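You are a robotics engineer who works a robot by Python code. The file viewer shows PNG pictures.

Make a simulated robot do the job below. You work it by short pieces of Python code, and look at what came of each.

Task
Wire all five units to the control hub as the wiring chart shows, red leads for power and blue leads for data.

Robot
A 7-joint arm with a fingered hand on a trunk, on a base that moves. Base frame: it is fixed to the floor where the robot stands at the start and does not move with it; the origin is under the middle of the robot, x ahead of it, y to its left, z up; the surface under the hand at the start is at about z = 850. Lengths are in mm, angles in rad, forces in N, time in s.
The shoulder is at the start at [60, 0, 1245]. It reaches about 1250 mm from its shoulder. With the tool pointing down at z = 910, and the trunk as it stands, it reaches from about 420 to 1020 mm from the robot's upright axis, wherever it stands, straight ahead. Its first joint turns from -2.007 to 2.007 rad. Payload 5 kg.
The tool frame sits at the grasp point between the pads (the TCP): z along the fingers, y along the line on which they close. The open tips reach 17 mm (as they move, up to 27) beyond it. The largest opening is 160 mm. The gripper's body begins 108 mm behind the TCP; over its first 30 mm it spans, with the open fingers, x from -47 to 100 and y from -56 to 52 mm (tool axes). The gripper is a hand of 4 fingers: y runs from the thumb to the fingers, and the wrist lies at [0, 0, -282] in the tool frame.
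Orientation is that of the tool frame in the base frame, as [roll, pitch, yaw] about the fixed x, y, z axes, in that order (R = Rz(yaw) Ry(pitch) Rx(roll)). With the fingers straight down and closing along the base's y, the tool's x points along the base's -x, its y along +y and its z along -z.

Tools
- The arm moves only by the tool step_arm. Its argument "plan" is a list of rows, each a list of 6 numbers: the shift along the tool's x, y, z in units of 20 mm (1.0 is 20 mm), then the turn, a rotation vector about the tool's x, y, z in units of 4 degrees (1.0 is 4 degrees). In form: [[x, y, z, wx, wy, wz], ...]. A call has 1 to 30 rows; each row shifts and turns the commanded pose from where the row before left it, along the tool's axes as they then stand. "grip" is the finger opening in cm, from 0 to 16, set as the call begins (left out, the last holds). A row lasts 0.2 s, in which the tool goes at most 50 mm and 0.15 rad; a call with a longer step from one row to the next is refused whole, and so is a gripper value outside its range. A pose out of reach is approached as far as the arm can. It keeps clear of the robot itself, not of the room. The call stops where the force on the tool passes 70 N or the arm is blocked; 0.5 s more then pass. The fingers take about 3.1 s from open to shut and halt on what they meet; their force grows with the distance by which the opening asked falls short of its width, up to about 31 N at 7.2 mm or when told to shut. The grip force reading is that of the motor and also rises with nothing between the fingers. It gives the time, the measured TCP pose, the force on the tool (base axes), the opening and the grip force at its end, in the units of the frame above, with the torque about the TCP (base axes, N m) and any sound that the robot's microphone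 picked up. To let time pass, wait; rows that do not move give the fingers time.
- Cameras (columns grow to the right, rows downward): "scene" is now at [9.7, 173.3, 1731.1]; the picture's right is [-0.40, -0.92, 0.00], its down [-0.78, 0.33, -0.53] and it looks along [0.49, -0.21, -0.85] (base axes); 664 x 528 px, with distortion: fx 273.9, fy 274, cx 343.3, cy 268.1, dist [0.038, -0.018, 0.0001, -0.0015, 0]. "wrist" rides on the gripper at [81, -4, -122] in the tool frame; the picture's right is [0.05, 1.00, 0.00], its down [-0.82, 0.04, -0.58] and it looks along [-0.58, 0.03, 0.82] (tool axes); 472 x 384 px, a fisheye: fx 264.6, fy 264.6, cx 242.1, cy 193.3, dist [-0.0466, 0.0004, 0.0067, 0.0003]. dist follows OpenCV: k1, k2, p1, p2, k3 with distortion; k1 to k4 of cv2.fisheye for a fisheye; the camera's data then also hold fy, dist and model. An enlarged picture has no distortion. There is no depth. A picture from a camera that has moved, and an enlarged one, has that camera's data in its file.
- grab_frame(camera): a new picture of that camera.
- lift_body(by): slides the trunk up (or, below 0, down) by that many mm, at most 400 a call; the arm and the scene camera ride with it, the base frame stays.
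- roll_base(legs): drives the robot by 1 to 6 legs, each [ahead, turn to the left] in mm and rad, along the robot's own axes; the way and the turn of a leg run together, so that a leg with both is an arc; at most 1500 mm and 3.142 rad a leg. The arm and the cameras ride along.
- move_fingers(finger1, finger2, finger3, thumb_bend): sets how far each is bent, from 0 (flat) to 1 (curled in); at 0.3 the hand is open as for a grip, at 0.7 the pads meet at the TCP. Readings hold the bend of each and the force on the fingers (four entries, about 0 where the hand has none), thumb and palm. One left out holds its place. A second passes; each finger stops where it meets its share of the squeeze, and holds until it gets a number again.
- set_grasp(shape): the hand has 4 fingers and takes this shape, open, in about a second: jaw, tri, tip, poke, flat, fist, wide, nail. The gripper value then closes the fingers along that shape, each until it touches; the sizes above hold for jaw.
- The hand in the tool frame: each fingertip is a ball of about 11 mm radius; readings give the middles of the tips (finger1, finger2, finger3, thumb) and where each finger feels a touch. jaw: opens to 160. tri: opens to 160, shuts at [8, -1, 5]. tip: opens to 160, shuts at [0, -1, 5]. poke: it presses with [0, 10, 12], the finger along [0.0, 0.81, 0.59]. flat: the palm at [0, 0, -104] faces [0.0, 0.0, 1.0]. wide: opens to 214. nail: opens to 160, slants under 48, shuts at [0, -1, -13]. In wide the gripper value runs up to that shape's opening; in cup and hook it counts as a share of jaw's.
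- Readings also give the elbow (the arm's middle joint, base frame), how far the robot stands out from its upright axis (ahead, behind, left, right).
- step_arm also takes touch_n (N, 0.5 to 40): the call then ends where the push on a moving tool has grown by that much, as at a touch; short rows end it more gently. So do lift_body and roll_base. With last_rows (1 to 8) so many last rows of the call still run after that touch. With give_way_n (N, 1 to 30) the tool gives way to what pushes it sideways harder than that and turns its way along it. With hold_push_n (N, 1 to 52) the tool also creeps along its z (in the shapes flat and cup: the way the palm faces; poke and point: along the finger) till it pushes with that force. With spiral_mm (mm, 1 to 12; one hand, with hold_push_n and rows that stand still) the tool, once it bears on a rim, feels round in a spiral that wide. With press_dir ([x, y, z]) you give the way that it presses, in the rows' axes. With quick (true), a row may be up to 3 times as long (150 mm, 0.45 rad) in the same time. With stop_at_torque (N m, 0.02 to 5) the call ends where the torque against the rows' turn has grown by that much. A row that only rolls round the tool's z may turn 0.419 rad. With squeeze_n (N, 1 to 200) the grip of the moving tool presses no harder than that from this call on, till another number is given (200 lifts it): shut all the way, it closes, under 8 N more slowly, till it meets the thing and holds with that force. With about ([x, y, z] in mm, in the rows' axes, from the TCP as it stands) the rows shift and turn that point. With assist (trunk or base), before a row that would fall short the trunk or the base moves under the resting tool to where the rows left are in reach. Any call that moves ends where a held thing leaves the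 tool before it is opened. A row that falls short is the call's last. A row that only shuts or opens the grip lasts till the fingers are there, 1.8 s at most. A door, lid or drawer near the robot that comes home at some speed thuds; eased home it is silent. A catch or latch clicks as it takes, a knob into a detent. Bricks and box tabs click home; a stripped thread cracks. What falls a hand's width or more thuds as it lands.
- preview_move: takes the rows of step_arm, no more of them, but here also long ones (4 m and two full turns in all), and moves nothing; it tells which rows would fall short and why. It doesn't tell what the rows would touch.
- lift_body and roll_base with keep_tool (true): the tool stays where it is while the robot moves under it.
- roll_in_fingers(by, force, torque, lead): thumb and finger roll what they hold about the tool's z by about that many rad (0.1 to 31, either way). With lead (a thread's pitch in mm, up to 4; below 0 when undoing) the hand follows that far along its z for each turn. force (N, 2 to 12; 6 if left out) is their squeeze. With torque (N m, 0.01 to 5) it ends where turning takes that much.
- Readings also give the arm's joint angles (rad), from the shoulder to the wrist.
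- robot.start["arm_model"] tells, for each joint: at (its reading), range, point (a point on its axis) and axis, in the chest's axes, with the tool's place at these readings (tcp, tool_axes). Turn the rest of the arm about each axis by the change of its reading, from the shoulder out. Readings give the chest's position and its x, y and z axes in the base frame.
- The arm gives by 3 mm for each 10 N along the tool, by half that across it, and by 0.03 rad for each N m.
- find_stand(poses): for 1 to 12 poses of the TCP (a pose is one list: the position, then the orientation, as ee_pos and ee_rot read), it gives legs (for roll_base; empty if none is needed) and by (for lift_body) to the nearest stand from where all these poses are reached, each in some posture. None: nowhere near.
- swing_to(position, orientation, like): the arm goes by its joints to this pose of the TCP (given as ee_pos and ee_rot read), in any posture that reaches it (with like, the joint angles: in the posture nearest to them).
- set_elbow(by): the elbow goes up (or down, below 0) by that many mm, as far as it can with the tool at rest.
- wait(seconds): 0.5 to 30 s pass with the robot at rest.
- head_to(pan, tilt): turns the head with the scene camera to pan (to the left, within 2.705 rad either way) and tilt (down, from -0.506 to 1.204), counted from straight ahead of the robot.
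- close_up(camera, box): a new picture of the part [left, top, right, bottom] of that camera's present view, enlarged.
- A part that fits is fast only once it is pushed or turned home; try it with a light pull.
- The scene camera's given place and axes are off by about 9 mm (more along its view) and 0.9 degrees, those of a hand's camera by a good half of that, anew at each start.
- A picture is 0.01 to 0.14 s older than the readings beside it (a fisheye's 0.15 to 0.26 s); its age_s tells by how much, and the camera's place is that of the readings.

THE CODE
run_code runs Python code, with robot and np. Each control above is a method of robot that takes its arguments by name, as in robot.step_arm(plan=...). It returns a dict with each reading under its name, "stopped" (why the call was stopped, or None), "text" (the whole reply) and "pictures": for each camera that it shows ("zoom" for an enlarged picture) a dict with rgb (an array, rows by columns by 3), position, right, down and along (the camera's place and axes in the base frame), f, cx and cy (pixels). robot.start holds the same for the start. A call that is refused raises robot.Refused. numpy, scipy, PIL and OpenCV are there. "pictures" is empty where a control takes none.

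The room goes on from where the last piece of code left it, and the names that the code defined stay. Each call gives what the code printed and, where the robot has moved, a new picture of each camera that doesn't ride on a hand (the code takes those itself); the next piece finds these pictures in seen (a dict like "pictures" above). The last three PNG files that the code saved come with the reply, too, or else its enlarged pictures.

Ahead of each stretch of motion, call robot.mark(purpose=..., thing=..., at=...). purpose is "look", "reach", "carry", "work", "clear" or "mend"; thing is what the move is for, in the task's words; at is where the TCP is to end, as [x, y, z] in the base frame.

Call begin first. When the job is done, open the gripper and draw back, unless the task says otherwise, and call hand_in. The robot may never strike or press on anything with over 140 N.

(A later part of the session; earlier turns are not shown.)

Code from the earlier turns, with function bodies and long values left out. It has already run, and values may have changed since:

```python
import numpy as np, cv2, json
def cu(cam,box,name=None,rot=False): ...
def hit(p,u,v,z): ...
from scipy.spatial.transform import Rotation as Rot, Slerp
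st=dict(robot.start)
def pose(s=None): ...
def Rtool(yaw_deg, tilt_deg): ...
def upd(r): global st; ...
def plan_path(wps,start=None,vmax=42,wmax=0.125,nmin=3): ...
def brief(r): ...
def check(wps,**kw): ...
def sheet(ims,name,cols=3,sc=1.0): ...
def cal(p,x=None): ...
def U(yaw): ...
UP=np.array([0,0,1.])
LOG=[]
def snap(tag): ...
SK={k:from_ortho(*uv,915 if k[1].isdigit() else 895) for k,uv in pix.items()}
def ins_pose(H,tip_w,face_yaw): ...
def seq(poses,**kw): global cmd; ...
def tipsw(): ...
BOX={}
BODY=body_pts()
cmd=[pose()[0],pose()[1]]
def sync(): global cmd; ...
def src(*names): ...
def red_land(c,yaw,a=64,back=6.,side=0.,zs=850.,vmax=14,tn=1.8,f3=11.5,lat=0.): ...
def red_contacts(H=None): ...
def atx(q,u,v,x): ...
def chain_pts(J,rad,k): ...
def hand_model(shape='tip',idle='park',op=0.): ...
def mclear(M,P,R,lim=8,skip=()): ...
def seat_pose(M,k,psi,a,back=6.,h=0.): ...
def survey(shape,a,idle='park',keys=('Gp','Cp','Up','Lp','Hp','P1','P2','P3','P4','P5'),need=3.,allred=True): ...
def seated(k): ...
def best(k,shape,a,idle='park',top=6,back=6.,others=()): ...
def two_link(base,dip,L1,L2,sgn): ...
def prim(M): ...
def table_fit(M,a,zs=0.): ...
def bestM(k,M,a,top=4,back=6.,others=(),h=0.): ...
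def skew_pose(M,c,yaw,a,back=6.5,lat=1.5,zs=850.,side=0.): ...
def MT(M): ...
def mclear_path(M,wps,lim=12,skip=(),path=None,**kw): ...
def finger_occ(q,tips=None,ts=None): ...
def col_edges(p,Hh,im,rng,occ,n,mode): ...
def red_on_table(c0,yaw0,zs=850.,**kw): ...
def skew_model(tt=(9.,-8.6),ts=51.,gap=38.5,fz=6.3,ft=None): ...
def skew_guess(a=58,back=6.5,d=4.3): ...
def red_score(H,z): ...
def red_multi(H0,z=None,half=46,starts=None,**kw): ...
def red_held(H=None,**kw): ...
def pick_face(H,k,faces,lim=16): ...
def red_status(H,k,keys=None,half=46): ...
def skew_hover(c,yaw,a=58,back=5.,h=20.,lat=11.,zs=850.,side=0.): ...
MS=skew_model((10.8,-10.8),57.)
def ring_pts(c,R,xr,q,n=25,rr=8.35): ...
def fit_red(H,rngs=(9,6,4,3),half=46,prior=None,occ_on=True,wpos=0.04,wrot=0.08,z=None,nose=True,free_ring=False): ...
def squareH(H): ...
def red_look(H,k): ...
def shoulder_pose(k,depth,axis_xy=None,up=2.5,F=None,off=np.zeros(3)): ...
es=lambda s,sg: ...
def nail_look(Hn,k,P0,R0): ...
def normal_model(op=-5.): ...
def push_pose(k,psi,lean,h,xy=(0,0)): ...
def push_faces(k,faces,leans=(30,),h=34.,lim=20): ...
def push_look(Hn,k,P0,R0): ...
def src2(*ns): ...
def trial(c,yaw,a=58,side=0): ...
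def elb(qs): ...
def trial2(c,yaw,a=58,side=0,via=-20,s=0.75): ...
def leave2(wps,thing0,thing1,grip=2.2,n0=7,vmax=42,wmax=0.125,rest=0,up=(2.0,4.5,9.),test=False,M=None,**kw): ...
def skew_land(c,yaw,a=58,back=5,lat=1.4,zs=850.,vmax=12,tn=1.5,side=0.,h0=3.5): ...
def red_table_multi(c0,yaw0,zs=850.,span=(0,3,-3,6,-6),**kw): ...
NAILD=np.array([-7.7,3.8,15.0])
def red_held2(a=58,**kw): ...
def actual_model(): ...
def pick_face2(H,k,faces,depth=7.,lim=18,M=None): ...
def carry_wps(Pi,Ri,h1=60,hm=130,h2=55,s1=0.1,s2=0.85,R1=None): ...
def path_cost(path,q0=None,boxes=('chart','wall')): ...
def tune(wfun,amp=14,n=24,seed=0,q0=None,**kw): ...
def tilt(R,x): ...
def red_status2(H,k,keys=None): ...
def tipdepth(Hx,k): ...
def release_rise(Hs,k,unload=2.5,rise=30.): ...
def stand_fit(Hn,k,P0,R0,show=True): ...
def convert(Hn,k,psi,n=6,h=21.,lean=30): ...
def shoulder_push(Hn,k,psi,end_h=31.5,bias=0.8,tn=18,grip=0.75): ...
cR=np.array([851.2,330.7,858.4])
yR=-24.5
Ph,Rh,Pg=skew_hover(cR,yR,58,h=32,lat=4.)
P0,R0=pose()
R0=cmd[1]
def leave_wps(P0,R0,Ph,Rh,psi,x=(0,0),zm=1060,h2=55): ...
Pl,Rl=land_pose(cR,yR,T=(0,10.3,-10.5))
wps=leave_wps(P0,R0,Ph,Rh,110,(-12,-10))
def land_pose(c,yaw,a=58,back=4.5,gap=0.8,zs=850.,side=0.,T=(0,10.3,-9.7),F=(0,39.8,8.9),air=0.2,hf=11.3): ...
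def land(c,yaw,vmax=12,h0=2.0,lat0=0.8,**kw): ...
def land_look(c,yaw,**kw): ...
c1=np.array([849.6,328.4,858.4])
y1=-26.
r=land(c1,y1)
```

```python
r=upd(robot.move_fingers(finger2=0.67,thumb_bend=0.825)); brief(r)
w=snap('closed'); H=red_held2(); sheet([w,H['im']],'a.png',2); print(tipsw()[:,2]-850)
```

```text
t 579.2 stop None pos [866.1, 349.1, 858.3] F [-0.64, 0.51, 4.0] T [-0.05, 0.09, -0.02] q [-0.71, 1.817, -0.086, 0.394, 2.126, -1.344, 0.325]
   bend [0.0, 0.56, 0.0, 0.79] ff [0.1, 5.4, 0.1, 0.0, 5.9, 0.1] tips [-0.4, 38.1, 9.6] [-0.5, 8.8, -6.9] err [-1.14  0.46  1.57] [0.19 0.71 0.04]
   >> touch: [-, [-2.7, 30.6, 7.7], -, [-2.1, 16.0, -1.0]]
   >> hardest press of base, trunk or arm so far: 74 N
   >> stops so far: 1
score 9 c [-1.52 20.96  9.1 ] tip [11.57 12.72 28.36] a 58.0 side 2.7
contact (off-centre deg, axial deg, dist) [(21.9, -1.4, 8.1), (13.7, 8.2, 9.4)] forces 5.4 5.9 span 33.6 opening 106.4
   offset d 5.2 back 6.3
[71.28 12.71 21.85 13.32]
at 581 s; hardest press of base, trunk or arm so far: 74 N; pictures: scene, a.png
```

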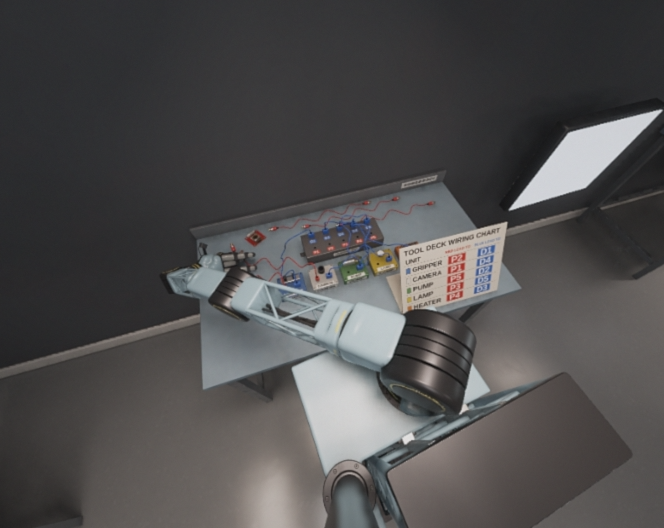

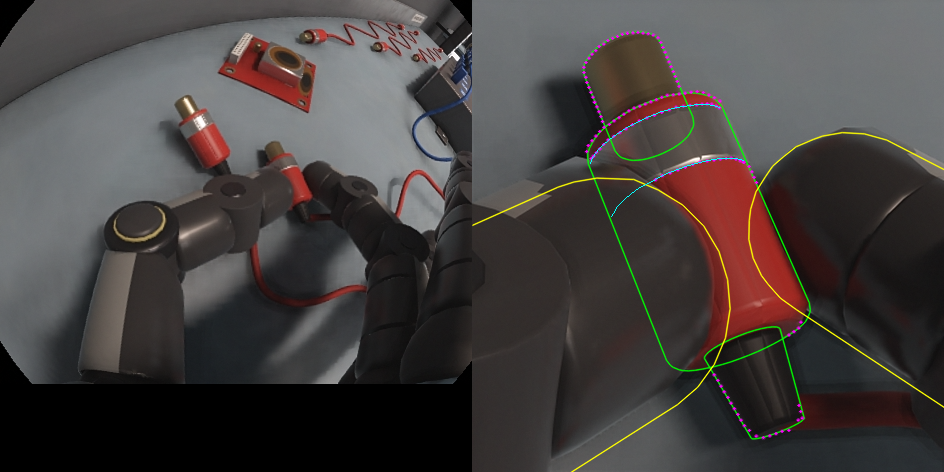

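```python
robot.mark(purpose='carry',thing='second red lead, far plug to hub socket P1',at=[float(v) for v in ins_pose(H,SK['P1']+13*UP,20)[0]])
p0,R0=cmd
r=seq([(p0+UP*h,R0) for h in (2,5,10,14)])
w=snap('lifted'); H=red_held2(); sheet([w,H['im']],'a.png',2)
BOX.pop('looseR2f',None)
MA=actual_model(); pick_face2(H,'P1',range(-60,161,20)); push_faces('P1',range(-60,161,20),h=32.)
```

```text
t 582.1 stop None pos [868.2, 347.5, 870.2] F [-0.8, 0.0, -0.4] T [0.0, 0.0, -0.01] q [-0.712, 1.761, -0.087, 0.487, 2.117, -1.319, 0.36]
   bend [0.0, 0.57, 0.0, 0.78] ff [0.0, 3.3, 0.0, 0.0, 3.3, 0.1] tips [-0.1, 35.2, 9.1] [0.4, 4.1, -4.0] err [ 0.96 -1.14 -0.53] [0.23 0.5  0.12]
   >> touch: [-, [-2.8, 27.2, 7.4], -, [-4.3, 13.5, 1.1]]
   >> joints allow a turn about the tool's z of: [2.618, -3.316]
   >> hardest press of base, trunk or arm so far: 74 N
   >> stops so far: 1
score 17 c [-3.26 17.77 11.22] tip [ 9.35  8.7  30.43] a 59.3 side 0.9
contact (off-centre deg, axial deg, dist) [(21.9, 1.6, 8.6), (22.4, -9.3, 11.7)] forces 3.3 3.3 span 33.8 opening 110.0
   offset d 7.4 back 5.7
-60 {'thumb/plugD1': -1.7, 'thumb/bootD1': 7.1, 'thumb/hub': 8.9, 'f2/hub': 10.3}
-40 {'thumb/hub': 8.9, 'f2/hub': 10.3, 'thumb/plugD1': 15.9}
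-20 {'thumb/hub': 8.9, 'f2/hub': 10.3, 'f1/bootD2': 17.0}
0 {'thumb/hub': 8.9, 'f2/hub': 10.3, 'f1/bootD2': 12.4}
20 {'thumb/hub': 8.9, 'f2/hub': 10.3}
40 {'thumb/hub': 8.9, 'f2/hub': 10.3, 'f2/bootD1': 17.9}
60 {'thumb/hub': 8.9, 'f2/hub': 10.3}
80 {'thumb/hub': 8.9, 'f2/hub': 10.3}
100 {'thumb/hub': 8.9, 'f2/hub': 10.3}
120 {'thumb/hub': 8.9, 'f2/hub': 10.3}
140 {'thumb/hub': 8.9, 'f2/hub': 10.3}
160 {'thumb/hub': 8.9, 'f2/hub': 10.3}
30 -60 {'thumb/hub': 15.2, 'thumb/bootD1': 16.3, 'f2/hub': 17.1}
30 -40 {'thumb/hub': 15.2, 'f2/hub': 17.1}
30 -20 {'thumb/hub': 15.2, 'f2/hub': 17.1}
30 0 {'f1/plugD3': -1.9, 'f1/bootD3': 1.8, 'thumb/hub': 15.2, 'f1/bootD2': 15.8}
30 20 {'f1/bootD2': 13.0, 'f1/plugD2': 13.1, 'thumb/hub': 15.2, 'f2/hub': 17.1}
30 40 {'thumb/hub': 15.2, 'f2/hub': 17.1, 'f2/bootD1': 18.4}
30 60 {'f2/bootD1': 13.5, 'thumb/hub': 15.2, 'f2/hub': 17.1, 'f2/plugD1': 18.7}
30 80 {'thumb/hub': 15.2, 'f2/bootD1': 15.3, 'f2/hub': 17.1, 'f2/plugD1': 18.9}
30 100 {'thumb/hub': 15.2, 'f2/hub': 17.1}
30 120 {'thumb/hub': 15.2, 'f2/hub': 17.1}
30 140 {'thumb/hub': 15.2, 'f2/hub': 17.1}
30 160 {'thumb/hub': 15.2, 'f2/hub': 17.1}
at 583 s; hardest press of base, trunk or arm so far: 74 N; pictures: scene, a.png
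```

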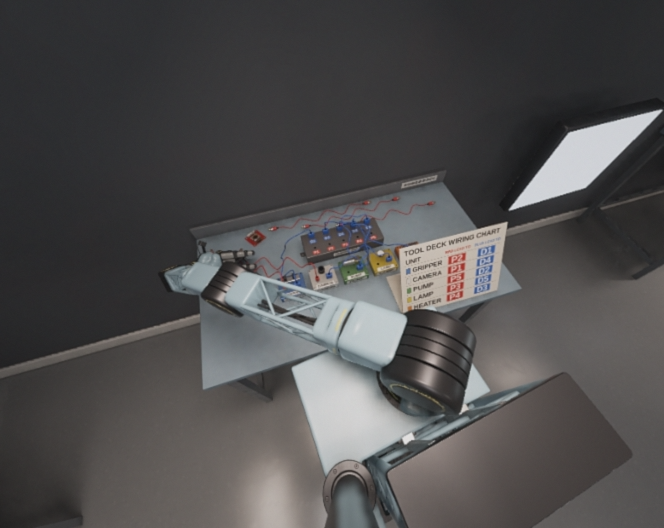

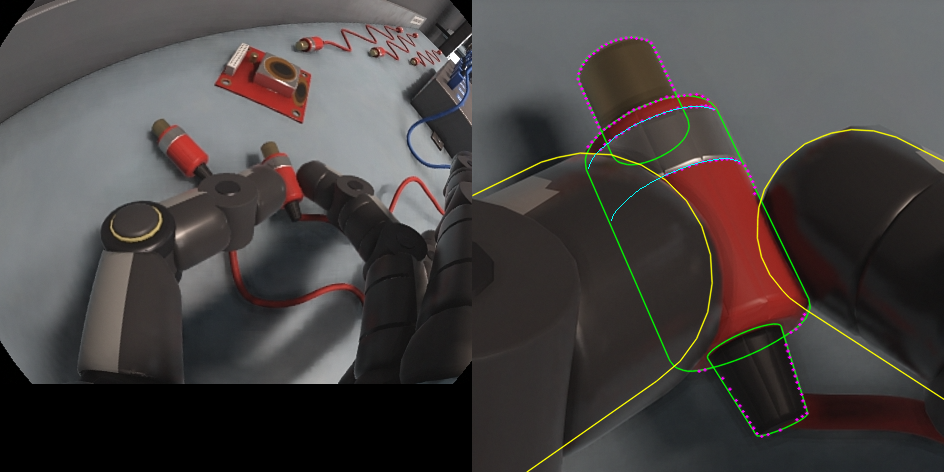

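```python
import linecache
ks=[k for k in linecache.cache if str(k).startswith('code')]; print(len(ks))
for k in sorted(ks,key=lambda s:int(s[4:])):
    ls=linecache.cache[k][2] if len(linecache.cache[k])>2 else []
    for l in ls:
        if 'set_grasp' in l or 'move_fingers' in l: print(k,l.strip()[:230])
print(robot.start['text'][:1500] if 'text' in robot.start else '')
```

```text
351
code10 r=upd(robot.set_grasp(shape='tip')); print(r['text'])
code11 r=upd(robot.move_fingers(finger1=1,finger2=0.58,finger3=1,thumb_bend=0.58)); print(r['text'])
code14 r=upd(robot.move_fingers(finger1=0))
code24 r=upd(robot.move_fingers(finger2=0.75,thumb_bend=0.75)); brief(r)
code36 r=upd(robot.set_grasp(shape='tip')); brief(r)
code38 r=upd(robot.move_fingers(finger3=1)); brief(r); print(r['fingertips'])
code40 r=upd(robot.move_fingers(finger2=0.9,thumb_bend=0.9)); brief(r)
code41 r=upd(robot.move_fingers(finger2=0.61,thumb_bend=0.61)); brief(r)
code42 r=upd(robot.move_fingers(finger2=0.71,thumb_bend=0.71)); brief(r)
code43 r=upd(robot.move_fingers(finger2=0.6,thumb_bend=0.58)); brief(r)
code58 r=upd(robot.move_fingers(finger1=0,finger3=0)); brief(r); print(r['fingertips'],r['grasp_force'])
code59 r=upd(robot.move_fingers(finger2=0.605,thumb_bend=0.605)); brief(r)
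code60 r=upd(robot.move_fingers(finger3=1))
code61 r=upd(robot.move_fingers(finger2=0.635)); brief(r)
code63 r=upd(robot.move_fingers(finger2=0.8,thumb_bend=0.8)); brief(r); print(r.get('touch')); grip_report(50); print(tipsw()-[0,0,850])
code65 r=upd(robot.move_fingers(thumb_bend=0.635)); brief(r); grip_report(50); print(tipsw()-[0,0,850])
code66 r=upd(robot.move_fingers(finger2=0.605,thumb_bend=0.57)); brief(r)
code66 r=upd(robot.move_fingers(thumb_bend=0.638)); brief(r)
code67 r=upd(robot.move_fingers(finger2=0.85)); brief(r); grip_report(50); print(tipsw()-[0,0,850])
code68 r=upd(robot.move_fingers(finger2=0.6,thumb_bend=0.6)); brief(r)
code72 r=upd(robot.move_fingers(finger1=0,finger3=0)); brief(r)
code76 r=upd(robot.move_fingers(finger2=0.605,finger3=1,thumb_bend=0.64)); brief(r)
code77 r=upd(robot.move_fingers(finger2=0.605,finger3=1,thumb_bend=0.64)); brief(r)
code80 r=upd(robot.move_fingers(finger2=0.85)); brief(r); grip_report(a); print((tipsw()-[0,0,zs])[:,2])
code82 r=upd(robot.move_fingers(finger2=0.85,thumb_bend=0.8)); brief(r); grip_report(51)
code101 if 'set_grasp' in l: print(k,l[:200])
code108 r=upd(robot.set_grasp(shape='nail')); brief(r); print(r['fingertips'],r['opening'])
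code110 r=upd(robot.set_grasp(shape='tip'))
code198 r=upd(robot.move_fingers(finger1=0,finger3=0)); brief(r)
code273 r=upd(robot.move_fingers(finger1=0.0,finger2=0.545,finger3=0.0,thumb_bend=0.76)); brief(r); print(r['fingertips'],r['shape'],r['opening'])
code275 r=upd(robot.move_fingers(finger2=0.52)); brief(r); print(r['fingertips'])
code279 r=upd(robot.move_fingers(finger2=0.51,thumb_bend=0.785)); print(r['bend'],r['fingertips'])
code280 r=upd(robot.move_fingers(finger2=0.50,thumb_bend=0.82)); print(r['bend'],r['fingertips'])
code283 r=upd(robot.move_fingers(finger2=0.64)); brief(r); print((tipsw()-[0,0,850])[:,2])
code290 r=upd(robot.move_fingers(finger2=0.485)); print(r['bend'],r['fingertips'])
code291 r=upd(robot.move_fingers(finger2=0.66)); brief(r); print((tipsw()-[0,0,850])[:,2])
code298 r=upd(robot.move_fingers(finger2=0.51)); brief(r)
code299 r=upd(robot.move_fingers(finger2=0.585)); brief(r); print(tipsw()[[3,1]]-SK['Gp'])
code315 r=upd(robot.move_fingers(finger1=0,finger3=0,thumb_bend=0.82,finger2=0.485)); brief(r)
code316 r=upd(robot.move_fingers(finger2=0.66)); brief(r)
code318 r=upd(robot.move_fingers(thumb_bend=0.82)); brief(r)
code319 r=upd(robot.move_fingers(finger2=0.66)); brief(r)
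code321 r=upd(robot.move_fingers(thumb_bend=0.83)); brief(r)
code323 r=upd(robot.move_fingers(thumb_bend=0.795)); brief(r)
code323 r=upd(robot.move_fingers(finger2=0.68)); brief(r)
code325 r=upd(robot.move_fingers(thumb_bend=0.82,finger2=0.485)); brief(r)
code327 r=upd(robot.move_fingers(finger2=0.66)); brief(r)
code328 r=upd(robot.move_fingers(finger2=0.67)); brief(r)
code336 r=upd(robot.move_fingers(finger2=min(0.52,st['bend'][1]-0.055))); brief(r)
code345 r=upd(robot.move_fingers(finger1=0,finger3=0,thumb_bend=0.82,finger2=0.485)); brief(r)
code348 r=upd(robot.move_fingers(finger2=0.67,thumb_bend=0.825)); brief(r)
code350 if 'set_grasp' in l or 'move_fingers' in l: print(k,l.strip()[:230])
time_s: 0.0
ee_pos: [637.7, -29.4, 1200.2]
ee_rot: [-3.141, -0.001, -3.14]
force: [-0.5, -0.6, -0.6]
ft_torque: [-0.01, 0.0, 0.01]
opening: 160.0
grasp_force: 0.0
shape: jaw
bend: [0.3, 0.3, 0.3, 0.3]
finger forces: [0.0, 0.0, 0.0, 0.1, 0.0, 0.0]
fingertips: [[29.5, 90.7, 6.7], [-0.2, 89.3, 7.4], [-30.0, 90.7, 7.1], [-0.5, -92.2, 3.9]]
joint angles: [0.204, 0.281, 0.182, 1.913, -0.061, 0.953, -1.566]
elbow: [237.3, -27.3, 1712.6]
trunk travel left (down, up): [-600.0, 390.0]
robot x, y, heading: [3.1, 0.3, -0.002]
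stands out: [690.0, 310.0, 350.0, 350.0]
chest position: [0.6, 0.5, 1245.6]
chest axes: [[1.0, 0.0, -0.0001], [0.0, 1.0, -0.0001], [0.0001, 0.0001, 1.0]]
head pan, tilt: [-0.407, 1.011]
at 583 s; hardest press of base, trunk or arm so far: 74 N; pictures: none, as the robot has not moved
```

```python
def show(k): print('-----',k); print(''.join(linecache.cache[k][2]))
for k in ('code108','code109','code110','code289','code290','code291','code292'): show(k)
for i,L in enumerate(LOG):
    if 'nail' in L['tag']: print(i,L['tag'],L['tips'])
```

```text
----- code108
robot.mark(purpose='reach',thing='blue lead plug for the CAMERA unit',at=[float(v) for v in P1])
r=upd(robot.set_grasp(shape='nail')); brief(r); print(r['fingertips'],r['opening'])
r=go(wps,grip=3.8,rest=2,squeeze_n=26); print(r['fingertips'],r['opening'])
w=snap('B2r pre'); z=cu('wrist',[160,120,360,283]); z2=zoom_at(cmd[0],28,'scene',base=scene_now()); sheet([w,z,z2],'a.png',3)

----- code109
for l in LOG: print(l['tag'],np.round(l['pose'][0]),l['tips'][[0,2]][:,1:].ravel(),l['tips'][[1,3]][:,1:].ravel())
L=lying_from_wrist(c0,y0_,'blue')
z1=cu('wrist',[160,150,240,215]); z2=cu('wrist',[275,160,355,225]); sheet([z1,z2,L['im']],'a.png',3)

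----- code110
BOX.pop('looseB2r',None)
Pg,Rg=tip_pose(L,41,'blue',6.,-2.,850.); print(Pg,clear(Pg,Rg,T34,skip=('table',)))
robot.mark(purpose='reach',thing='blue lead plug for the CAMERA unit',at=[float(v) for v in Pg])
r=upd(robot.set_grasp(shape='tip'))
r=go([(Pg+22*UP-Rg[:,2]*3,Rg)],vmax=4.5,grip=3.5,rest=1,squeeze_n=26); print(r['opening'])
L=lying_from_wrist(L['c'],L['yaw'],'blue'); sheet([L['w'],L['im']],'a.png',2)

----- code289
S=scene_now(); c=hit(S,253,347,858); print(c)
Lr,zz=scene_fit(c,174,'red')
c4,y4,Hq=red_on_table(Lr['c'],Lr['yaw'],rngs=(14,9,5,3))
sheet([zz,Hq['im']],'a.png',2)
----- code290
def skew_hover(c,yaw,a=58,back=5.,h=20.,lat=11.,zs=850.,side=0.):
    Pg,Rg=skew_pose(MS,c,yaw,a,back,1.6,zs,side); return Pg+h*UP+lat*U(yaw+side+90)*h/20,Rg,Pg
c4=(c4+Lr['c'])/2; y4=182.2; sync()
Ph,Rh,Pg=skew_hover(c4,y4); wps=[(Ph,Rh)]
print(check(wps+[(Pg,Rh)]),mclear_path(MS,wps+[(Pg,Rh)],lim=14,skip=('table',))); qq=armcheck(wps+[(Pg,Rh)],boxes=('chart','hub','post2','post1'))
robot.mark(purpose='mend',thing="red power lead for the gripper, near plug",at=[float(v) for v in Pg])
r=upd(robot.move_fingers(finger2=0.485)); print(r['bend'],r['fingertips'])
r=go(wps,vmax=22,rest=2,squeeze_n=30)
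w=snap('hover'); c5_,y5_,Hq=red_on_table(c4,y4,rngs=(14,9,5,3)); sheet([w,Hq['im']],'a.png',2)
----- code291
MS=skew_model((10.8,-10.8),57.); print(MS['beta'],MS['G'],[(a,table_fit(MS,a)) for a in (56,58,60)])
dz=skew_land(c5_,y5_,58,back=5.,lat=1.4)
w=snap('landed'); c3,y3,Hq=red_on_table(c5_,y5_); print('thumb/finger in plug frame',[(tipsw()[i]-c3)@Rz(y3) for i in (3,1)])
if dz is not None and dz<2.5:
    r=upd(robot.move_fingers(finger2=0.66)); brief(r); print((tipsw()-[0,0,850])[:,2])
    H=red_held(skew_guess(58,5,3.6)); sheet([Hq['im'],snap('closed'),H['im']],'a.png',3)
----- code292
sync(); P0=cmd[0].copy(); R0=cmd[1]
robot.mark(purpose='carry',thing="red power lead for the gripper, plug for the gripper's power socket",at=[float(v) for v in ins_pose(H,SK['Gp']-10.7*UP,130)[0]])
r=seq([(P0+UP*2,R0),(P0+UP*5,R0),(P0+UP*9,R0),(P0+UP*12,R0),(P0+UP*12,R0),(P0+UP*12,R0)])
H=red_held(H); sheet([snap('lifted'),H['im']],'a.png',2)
at 583 s; hardest press of base, trunk or arm so far: 74 N; pictures: none, as the robot has not moved
```

```python
ids=[i for i,L in enumerate(LOG) if L['tag'].startswith('B2r') or (i>0 and LOG[i-1]['tag'].startswith('B2r pre'))]; 
for i in ids: print(i,LOG[i]['tag'],LOG[i]['tips'])
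i=[i for i in ids if LOG[i]['tag']=='B2r pre'][0]
ims=[cv2.resize(np.clip(np.asarray(LOG[j]['w']['rgb']).astype(float)*1.6,0,255).astype(np.uint8)[130:290,120:400],None,fx=3,fy=3,interpolation=cv2.INTER_CUBIC) for j in (i,i+2,206,208)]
sheet(ims,'a.png',2)
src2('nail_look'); print([ (k,j,p,r_) for k,j,p,r_ in BODY][:5])
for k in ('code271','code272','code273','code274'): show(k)
```

```text
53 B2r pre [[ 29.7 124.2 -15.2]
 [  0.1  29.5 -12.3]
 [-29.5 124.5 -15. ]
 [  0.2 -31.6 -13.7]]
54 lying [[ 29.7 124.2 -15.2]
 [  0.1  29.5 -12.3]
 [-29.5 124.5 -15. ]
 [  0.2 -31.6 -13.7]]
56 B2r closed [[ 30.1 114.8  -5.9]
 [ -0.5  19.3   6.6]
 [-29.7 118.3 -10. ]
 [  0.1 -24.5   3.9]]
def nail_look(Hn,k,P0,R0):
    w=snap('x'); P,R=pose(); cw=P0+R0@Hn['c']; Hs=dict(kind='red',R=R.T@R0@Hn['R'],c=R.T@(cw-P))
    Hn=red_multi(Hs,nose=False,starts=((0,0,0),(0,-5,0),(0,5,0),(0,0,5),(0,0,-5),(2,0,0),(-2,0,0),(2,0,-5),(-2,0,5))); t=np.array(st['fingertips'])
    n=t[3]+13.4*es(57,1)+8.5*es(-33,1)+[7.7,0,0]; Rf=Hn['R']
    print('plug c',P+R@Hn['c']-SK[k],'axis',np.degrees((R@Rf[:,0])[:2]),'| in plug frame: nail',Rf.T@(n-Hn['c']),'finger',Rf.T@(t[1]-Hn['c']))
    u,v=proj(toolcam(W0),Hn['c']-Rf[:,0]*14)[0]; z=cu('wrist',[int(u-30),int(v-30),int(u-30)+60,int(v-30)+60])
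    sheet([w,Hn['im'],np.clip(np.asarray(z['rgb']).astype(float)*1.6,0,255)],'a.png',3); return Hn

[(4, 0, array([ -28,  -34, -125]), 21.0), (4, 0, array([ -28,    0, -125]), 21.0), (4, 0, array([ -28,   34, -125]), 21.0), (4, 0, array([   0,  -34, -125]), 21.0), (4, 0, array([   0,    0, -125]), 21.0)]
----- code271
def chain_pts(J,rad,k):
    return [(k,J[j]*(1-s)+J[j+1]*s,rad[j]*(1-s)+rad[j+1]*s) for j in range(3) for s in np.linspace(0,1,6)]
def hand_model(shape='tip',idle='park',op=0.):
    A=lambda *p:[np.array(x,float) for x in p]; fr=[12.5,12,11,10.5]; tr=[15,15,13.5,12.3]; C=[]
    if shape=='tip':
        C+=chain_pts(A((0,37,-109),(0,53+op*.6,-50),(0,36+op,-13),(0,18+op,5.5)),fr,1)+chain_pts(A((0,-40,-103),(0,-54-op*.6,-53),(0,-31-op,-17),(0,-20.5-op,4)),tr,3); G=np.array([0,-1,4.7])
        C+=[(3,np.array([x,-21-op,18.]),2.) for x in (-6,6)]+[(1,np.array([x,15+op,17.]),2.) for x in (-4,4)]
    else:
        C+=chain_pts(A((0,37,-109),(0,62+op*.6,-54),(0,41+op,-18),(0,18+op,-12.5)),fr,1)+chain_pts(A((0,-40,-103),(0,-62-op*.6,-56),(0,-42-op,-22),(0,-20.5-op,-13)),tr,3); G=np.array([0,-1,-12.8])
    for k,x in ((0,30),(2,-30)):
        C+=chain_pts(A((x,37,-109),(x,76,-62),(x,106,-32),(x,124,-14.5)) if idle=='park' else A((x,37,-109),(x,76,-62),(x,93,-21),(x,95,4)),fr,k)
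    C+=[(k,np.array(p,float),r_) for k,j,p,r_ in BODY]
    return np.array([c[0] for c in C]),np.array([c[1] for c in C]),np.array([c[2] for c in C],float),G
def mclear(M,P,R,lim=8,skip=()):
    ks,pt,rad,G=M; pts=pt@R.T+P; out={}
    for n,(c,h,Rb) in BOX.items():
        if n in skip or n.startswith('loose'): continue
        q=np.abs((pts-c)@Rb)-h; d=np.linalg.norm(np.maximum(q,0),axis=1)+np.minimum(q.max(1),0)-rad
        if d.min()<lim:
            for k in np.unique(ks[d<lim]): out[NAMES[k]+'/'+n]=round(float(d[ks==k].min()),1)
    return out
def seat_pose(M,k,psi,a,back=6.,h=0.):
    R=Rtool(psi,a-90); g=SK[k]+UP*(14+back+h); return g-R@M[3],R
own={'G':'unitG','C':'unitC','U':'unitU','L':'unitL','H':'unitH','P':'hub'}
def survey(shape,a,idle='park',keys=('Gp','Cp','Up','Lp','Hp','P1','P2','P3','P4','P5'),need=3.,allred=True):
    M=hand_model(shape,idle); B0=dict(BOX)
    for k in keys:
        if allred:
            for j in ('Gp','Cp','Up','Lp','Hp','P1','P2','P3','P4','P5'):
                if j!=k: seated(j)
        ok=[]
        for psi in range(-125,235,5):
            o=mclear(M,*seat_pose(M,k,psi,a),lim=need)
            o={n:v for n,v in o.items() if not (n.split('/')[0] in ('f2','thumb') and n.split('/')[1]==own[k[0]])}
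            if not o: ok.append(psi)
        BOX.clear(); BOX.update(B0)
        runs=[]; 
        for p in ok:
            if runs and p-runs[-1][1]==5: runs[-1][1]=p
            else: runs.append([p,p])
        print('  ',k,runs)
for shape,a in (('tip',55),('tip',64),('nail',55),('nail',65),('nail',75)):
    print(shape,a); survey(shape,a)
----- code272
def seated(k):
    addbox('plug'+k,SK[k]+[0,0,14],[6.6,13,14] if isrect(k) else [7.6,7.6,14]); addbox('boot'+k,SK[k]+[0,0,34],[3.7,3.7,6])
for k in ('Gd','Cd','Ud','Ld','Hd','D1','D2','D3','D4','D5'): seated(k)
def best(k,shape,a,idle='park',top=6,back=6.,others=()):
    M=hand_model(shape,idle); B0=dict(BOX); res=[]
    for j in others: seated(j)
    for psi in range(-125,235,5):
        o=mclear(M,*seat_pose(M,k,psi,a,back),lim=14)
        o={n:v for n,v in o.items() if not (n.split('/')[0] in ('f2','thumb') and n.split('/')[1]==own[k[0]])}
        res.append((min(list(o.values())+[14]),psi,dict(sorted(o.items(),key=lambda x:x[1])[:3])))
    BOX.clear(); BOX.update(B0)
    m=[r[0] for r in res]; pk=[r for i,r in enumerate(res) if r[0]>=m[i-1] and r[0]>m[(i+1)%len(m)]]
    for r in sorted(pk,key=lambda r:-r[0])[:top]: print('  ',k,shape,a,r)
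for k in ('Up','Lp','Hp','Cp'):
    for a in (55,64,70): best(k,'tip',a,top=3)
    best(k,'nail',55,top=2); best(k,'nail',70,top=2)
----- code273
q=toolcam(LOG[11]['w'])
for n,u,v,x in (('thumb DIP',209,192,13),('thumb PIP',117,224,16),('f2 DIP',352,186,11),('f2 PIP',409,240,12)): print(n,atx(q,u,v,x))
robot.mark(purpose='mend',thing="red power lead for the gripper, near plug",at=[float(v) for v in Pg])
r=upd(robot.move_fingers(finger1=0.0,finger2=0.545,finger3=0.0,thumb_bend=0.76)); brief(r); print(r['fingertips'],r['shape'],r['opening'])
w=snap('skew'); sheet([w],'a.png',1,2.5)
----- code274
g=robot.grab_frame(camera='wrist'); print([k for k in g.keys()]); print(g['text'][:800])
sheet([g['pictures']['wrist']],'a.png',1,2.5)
at 583 s; hardest press of base, trunk or arm so far: 74 N; pictures: a.png
```

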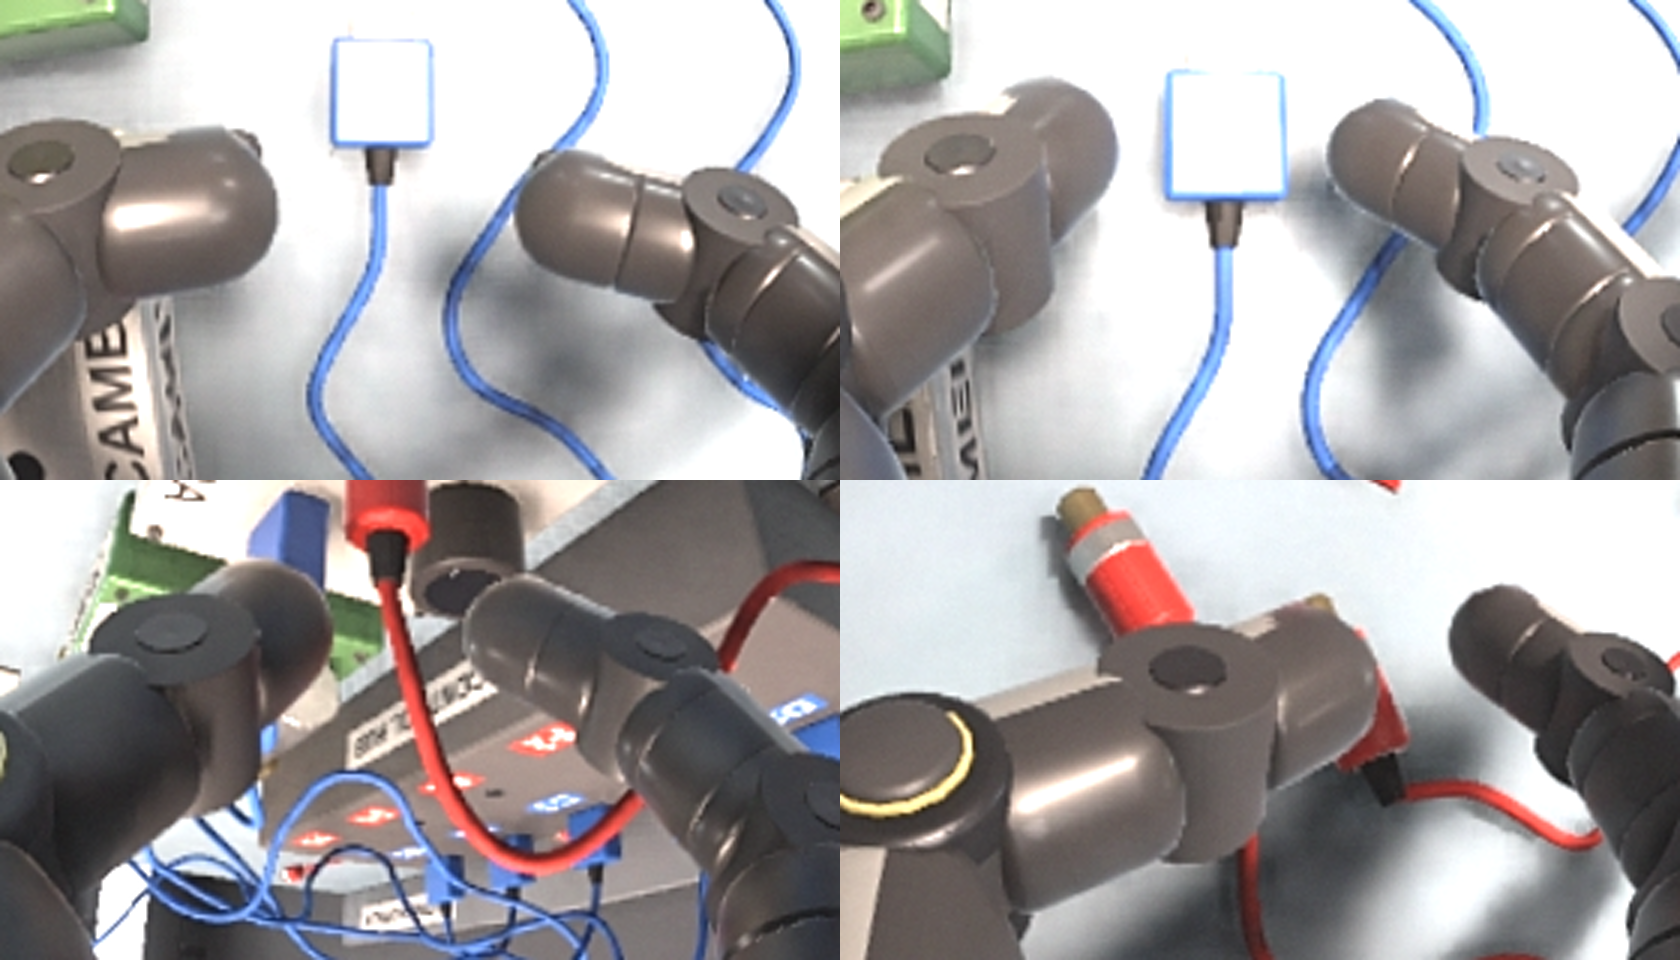

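```python
w=snap('x'); Wc=cal(w); g=hit(Wc,185,153,858.4); g2=hit(Wc,160,125,858.4); print(g,g2)
cF,yF,HqF=red_table_multi(g,np.degrees(np.arctan2(*(g2-g)[[1,0]]))); sheet([HqF['im']],'a.png',1)
P,R=pose(); print('held plug',P+R@H['c'],R@H['R'][:,0]); print('thumb DIP',P+R@np.array([0,-10,-23]))
print([hit(Wc,u,v,852).round() for u,v in ((235,255),(236,285),(260,303),(310,296),(345,288),(362,305))])
print('R2',[hit(Wc,u,v,852).round() for u,v in ((398,190),(408,180),(428,195),(392,210))])
```

```text
[907.13 356.59 858.4 ] [932.15 355.6  858.4 ]
[(6, [896.3, 380.2, 858.4], np.float64(61.8)), (6, [910.6, 372.5, 858.4], np.float64(23.6)), (4, [913.2, 349.3, 858.4], np.float64(-13.8)), (4, [913.1, 348.9, 858.4], np.float64(-15.3))]
held plug [859.24 328.59 866.41] [ 0.89 -0.45 -0.03]
thumb DIP [864.17 370.75 878.71]
[array([847., 375., 852.]), array([836., 386., 852.]), array([819., 384., 852.]), array([799., 361., 852.]), array([782., 341., 852.]), array([763., 341., 852.])]
R2 [array([779., 232., 852.]), array([773., 207., 852.]), array([741., 193., 852.]), array([777., 257., 852.])]
at 583 s; hardest press of base, trunk or arm so far: 74 N; pictures: a.png
```

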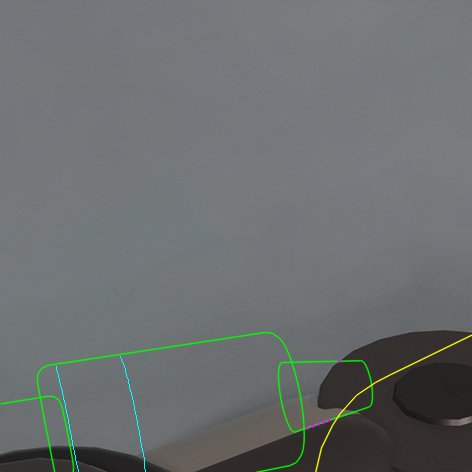

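```python
w=snap('x'); sheet([w,cu('wrist',[60,80,360,324])],'a.png',2); print(w['age_s'],robot.wait.__doc__)
```

```text
0.195 None
at 583 s; hardest press of base, trunk or arm so far: 74 N; pictures: a.png
```

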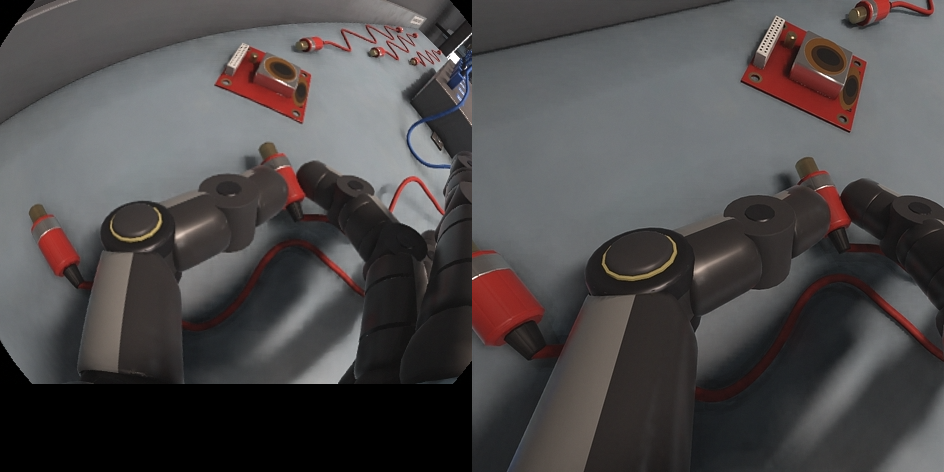

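```python
P,R=pose(); tm=(np.array(st['touch'][1])+np.array(st['touch'][3]))/2; ce=P+R@(tm+H['R']@[5.5,0,-2.8]); print(ce)
robot.mark(purpose='mend',thing='second red lead, far plug: grip it anew',at=[float(v) for v in land_pose(ce,-26)[0]])
dz=ce[2]-858.4-0.3; p0,R0=cmd
r=seq([(p0-UP*dz*s,R0) for s in (0.35,0.75,1.0)])
r=upd(robot.move_fingers(finger2=0.485)); brief(r)
c4,y4=land_look(ce,-26.)
```

```text
[858.65 329.64 867.15]
t 584.3 stop None pos [867.1, 347.3, 862.1] F [-0.4, 0.5, -0.2] T [-0.01, 0.01, 0.01] q [-0.71, 1.792, -0.082, 0.438, 2.117, -1.332, 0.344]
   bend [0.0, 0.57, 0.0, 0.79] ff [0.0, 3.6, 0.0, 0.1, 3.5, 0.0] tips [-0.1, 35.2, 9.1] [-0.5, 5.1, -5.0] err [-0.14 -1.34 -0.18] [0.28 0.61 0.  ]
   >> touch: [-, [-3.2, 27.6, 7.7], -, [-3.0, 13.3, 1.2]]
   >> joints allow a turn about the tool's z of: [2.618, -3.316]
   >> hardest press of base, trunk or arm so far: 74 N
   >> stops so far: 1
t 585.5 stop None pos [867.3, 347.4, 862.4] F [-0.05, -0.22, 0.18] T [0.0, 0.0, 0.02] q [-0.71, 1.791, -0.082, 0.44, 2.117, -1.33, 0.344]
   bend [0.0, 0.48, 0.0, 0.79] ff [0.0, 0.1, 0.0, 0.0, 0.1, 0.0] tips [-0.4, 54.0, 6.2] [-0.3, 4.6, -5.7] err [ 0.06 -1.24  0.12] [0.23 0.5  0.  ]
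   >> hardest press of base, trunk or arm so far: 74 N
   >> stops so far: 1
red: c [-5.94 19.18 15.75] tip [ 8.13 10.91 34.29] axis [ 0.57 -0.34  0.75] med 1.01 [29, 40, 26] [12, 22] ring 
   lying at [858.2  324.89 854.53] yaw -27.6 pitch 2.6
1 along -16.5 lat -27.4 up 17.6
3 along -8.5 lat 22.4 up 11.4
at 586 s; hardest press of base, trunk or arm so far: 74 N; pictures: scene, a.png
```

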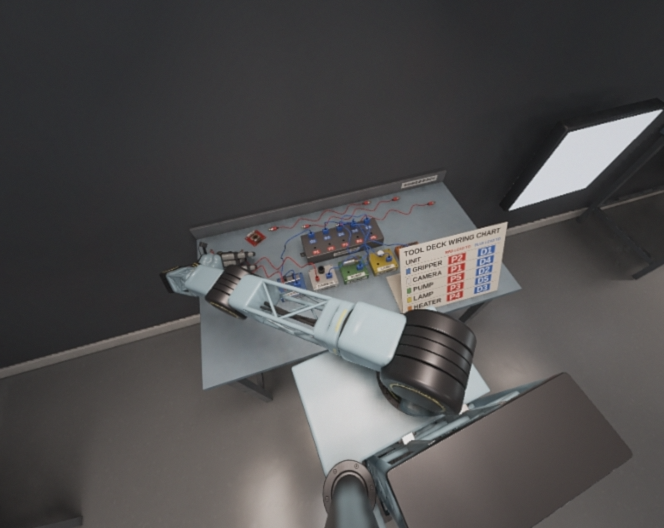

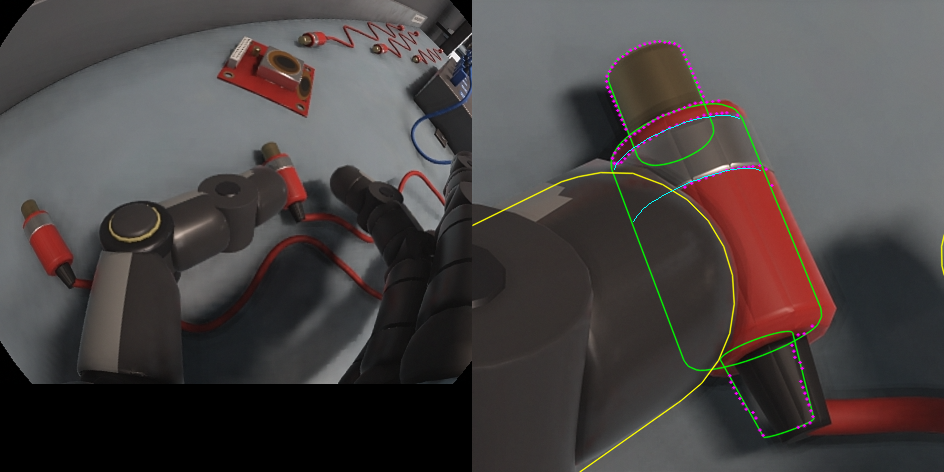

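```python
r=upd(robot.move_fingers(thumb_bend=0.82)); print(r['fingertips'])
w=snap('x'); c1,y1,Hq=red_table_multi(np.array([856,327,858.4]),-27.,span=(0,2,-2))
r=land(c1,y1,air=-0.3,hf=11.6,h0=1.8,back=4.0); c4,y4=land_look(c1,y1)
```

```text
[[29.6, 124.7, -15.7], [-0.4, 54.0, 6.2], [-30.4, 127.3, -17.0], [0.1, 10.4, -10.3]]
[(128, [856.8, 326.2, 858.5], np.float64(-26.7)), (128, [856.8, 326.2, 858.5], np.float64(-26.7)), (128, [856.8, 326.2, 858.5], np.float64(-26.7)), (128, [856.8, 326.2, 858.5], np.float64(-26.7))]
clearance {'f2/table': 2.8, 'f3/table': 9.6, 'thumb/table': -0.1, 'palm/table': 7.8}
t 587.1 stop None pos [868.6, 349.1, 861.3] F [-1.4, 0.4, 0.3] T [-0.01, -0.03, 0.04] q [-0.705, 1.833, -0.079, 0.354, 2.122, -1.367, 0.302]
   bend [0.0, 0.48, 0.0, 0.82] ff [0.0, 0.1, 0.0, 0.1, 0.0, 0.0] tips [-0.4, 54.0, 6.2] [0.4, 11.0, -9.8] err [-6.38  1.55  4.83] [ 1.69 -0.14  0.57]
   >> out of reach, approached as far as the arm can: row 2 (row 2: the arm is stretched; short by 4.0 mm and 0.017 rad)
   >> joints allow a turn about the tool's z of: [0.349, -3.316]
   >> hardest press of base, trunk or arm so far: 74 N
   >> stops so far: 1
t 587.3 stop None pos [868.7, 349.0, 861.1] F [0.4, 0.4, -0.1] T [0.0, -0.03, 0.02] q [-0.705, 1.833, -0.079, 0.354, 2.122, -1.367, 0.304]
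   bend [0.0, 0.48, 0.0, 0.82] ff [0.0, 0.0, 0.0, 0.0, 0.0, 0.0] tips [-0.4, 54.0, 6.2] [-0.2, 10.6, -11.0] err [-10.58   3.68  11.05] [ 1.64 -0.25  0.57]
   >> out of reach, approached as far as the arm can: row 1 (row 1: the arm would meet the robot's body; short by 5.0 mm and 0.0 rad)
   >> joints allow a turn about the tool's z of: [0.349, -3.316]
   >> hardest press of base, trunk or arm so far: 74 N
   >> stops so far: 1
nail over table 5.6 closed finger z 16.8 tips z [74.6 21.3 25.  18.7]
red: c [-3.16 22.   11.7 ] tip [ 9.91 13.54 30.87] axis [ 0.53 -0.34  0.78] med 0.31 [58, 39, 23] [16, 25] ring 
   lying at [856.74 327.08 858.4 ] yaw -28.3 pitch -0.1
1 along -13.8 lat -26.6 up 12.9
3 along -12.1 lat 20.0 up 10.3
at 587 s; hardest press of base, trunk or arm so far: 74 N; pictures: scene, a.png
```

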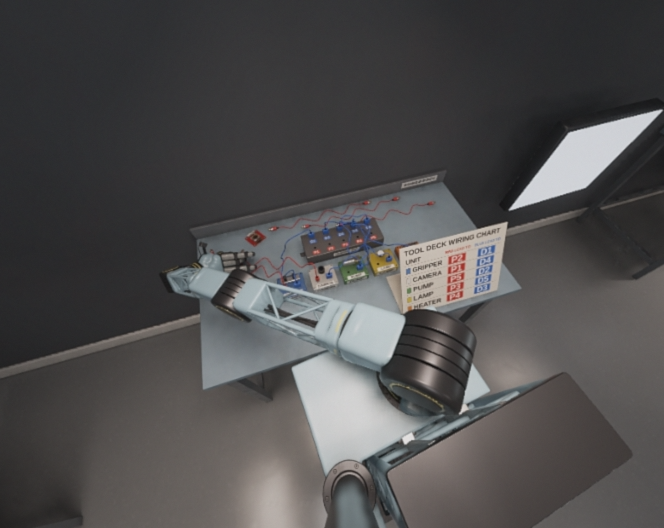

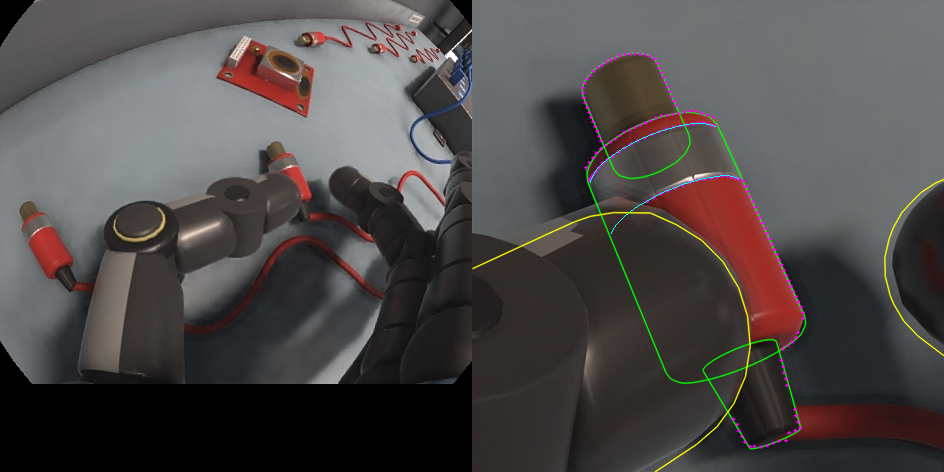

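```python
sync(); p0,R0=cmd
r=seq([(p0+UP*5+U(64)*1.5,R0),(p0+UP*11+U(64)*3,R0)])
r=upd(robot.lift_body(by=-100,keep_tool=True)); sync(); brief(r); print(r['chest position'])
w=snap('x'); c1,y1,Hq=red_table_multi(c4,y4,span=(0,2,-2)); sheet([w,Hq['im']],'a.png',2)
print(check([land_pose(c1,y1,air=-0.3,hf=11.6,back=4.0)]))
```

```text
t 588.0 stop None pos [870.2, 350.6, 871.8] F [-0.4, -0.7, -0.1] T [0.0, 0.01, -0.05] q [-0.707, 1.806, -0.075, 0.386, 2.119, -1.363, 0.309]
   bend [0.0, 0.48, 0.0, 0.82] ff [0.0, 0.0, 0.1, 0.1, 0.1, 0.0] tips [-0.4, 54.0, 6.2] [-0.2, 10.6, -11.0] err [ 0.18 -1.1  -0.3 ] [0. 0. 0.]
   >> joints allow a turn about the tool's z of: [2.618, -3.316]
   >> hardest press of base, trunk or arm so far: 74 N
   >> stops so far: 1
t 590.2 stop None pos [868.6, 349.3, 870.8] F [0.5, 0.2, -0.6] T [0.02, -0.02, 0.02] q [-0.724, 1.525, -0.087, 0.771, 2.103, -1.3, 0.394]
   bend [0.0, 0.48, 0.0, 0.82] ff [0.1, 0.0, 0.0, 0.1, 0.1, 0.1] tips [-0.4, 54.0, 6.2] [-0.2, 10.6, -11.0] err [0. 0. 0.] [0. 0. 0.]
   >> hardest press of base, trunk or arm so far: 74 N
   >> stops so far: 1
[1.1, 0.0, 1295.8]
[(113, [855.1, 324.3, 856.6], np.float64(-28.4)), (113, [855.2, 323.8, 856.1], np.float64(-28.2)), (112, [855.1, 324.2, 856.6], np.float64(-28.4)), (112, [855.2, 324.0, 856.3], np.float64(-28.3))]
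every row is in reach
at 590 s; hardest press of base, trunk or arm so far: 74 N; pictures: scene, a.png
```

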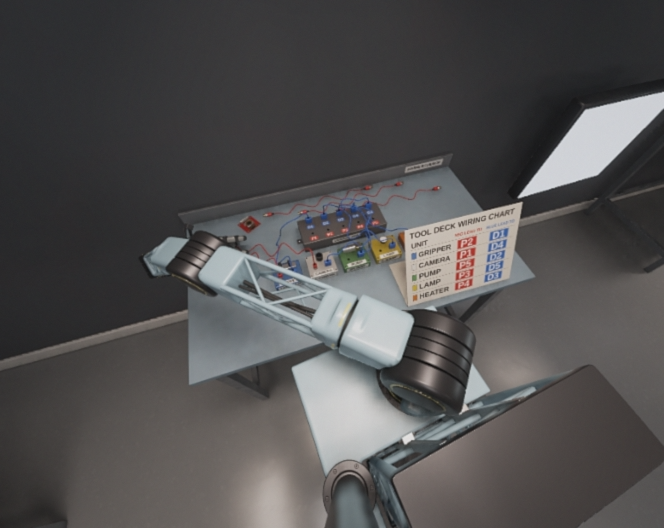

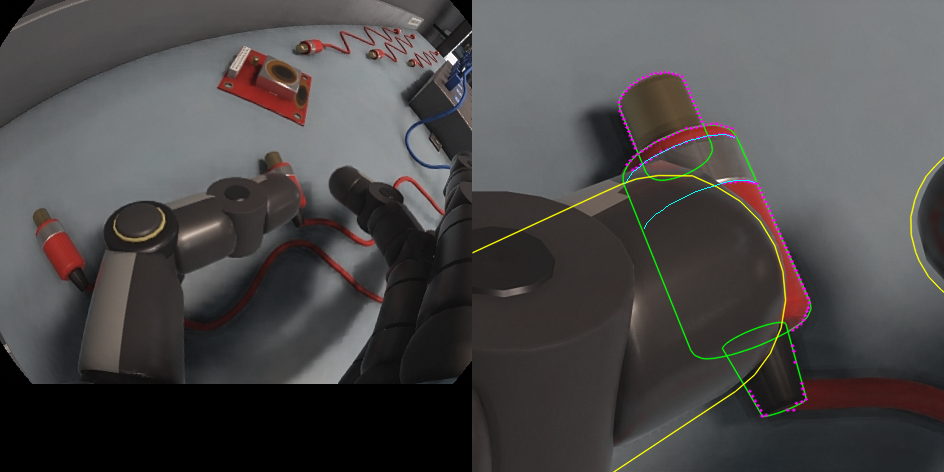

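```python
c1=np.array([856.2,326.0,858.4]); y1=-28.2
r=land(c1,y1,air=-0.3,hf=11.6,h0=1.8,back=4.0); c4,y4=land_look(c1,y1)
```

```text
clearance {'f2/table': 2.8, 'f3/table': 9.6, 'thumb/table': -0.1, 'palm/table': 7.8}
t 591.1 stop None pos [876.9, 345.8, 856.6] F [0.4, -0.3, 0.4] T [0.02, -0.01, 0.0] q [-0.707, 1.614, -0.077, 0.609, 2.119, -1.377, 0.323]
   bend [0.0, 0.48, 0.0, 0.82] ff [0.0, 0.1, 0.0, 0.1, 0.0, 0.1] tips [-0.4, 54.0, 6.2] [-0.2, 10.6, -11.0] err [1.93 0.13 0.  ] [0.03 0.1  0.11]
   >> joints allow a turn about the tool's z of: [2.793, -3.316]
   >> hardest press of base, trunk or arm so far: 74 N
   >> stops so far: 1
t 591.8 stop None pos [875.5, 344.9, 855.5] F [0.0, 0.1, 0.7] T [0.02, -0.01, -0.02] q [-0.709, 1.611, -0.077, 0.621, 2.117, -1.372, 0.33]
   bend [0.0, 0.48, 0.0, 0.82] ff [0.0, 0.1, 0.0, 0.0, 1.0, 0.0] tips [-0.4, 54.0, 6.2] [-0.2, 10.6, -11.0] err [ 2.15 -0.21  0.73] [0.03 0.1  0.22]
   >> touch: [-, -, -, [-12.0, -11.7, -18.5]]
   >> joints allow a turn about the tool's z of: [2.793, -3.316]
   >> hardest press of base, trunk or arm so far: 74 N
   >> stops so far: 1
nail over table 0.4 closed finger z 12.3 tips z [71.9 17.1 22.4 13.3]
red: c [-2.73 27.38  5.93] tip [10.39 18.13 24.7 ] axis [ 0.53 -0.37  0.76] med 0.40 [65, 41, 32] [16, 24] ring 
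   lying at [856.39 324.39 857.97] yaw -28.1 pitch -0.0
1 along -8.5 lat -23.6 up 9.1
3 along -5.2 lat 22.8 up 5.3
at 592 s; hardest press of base, trunk or arm so far: 74 N; pictures: scene, a.png
```

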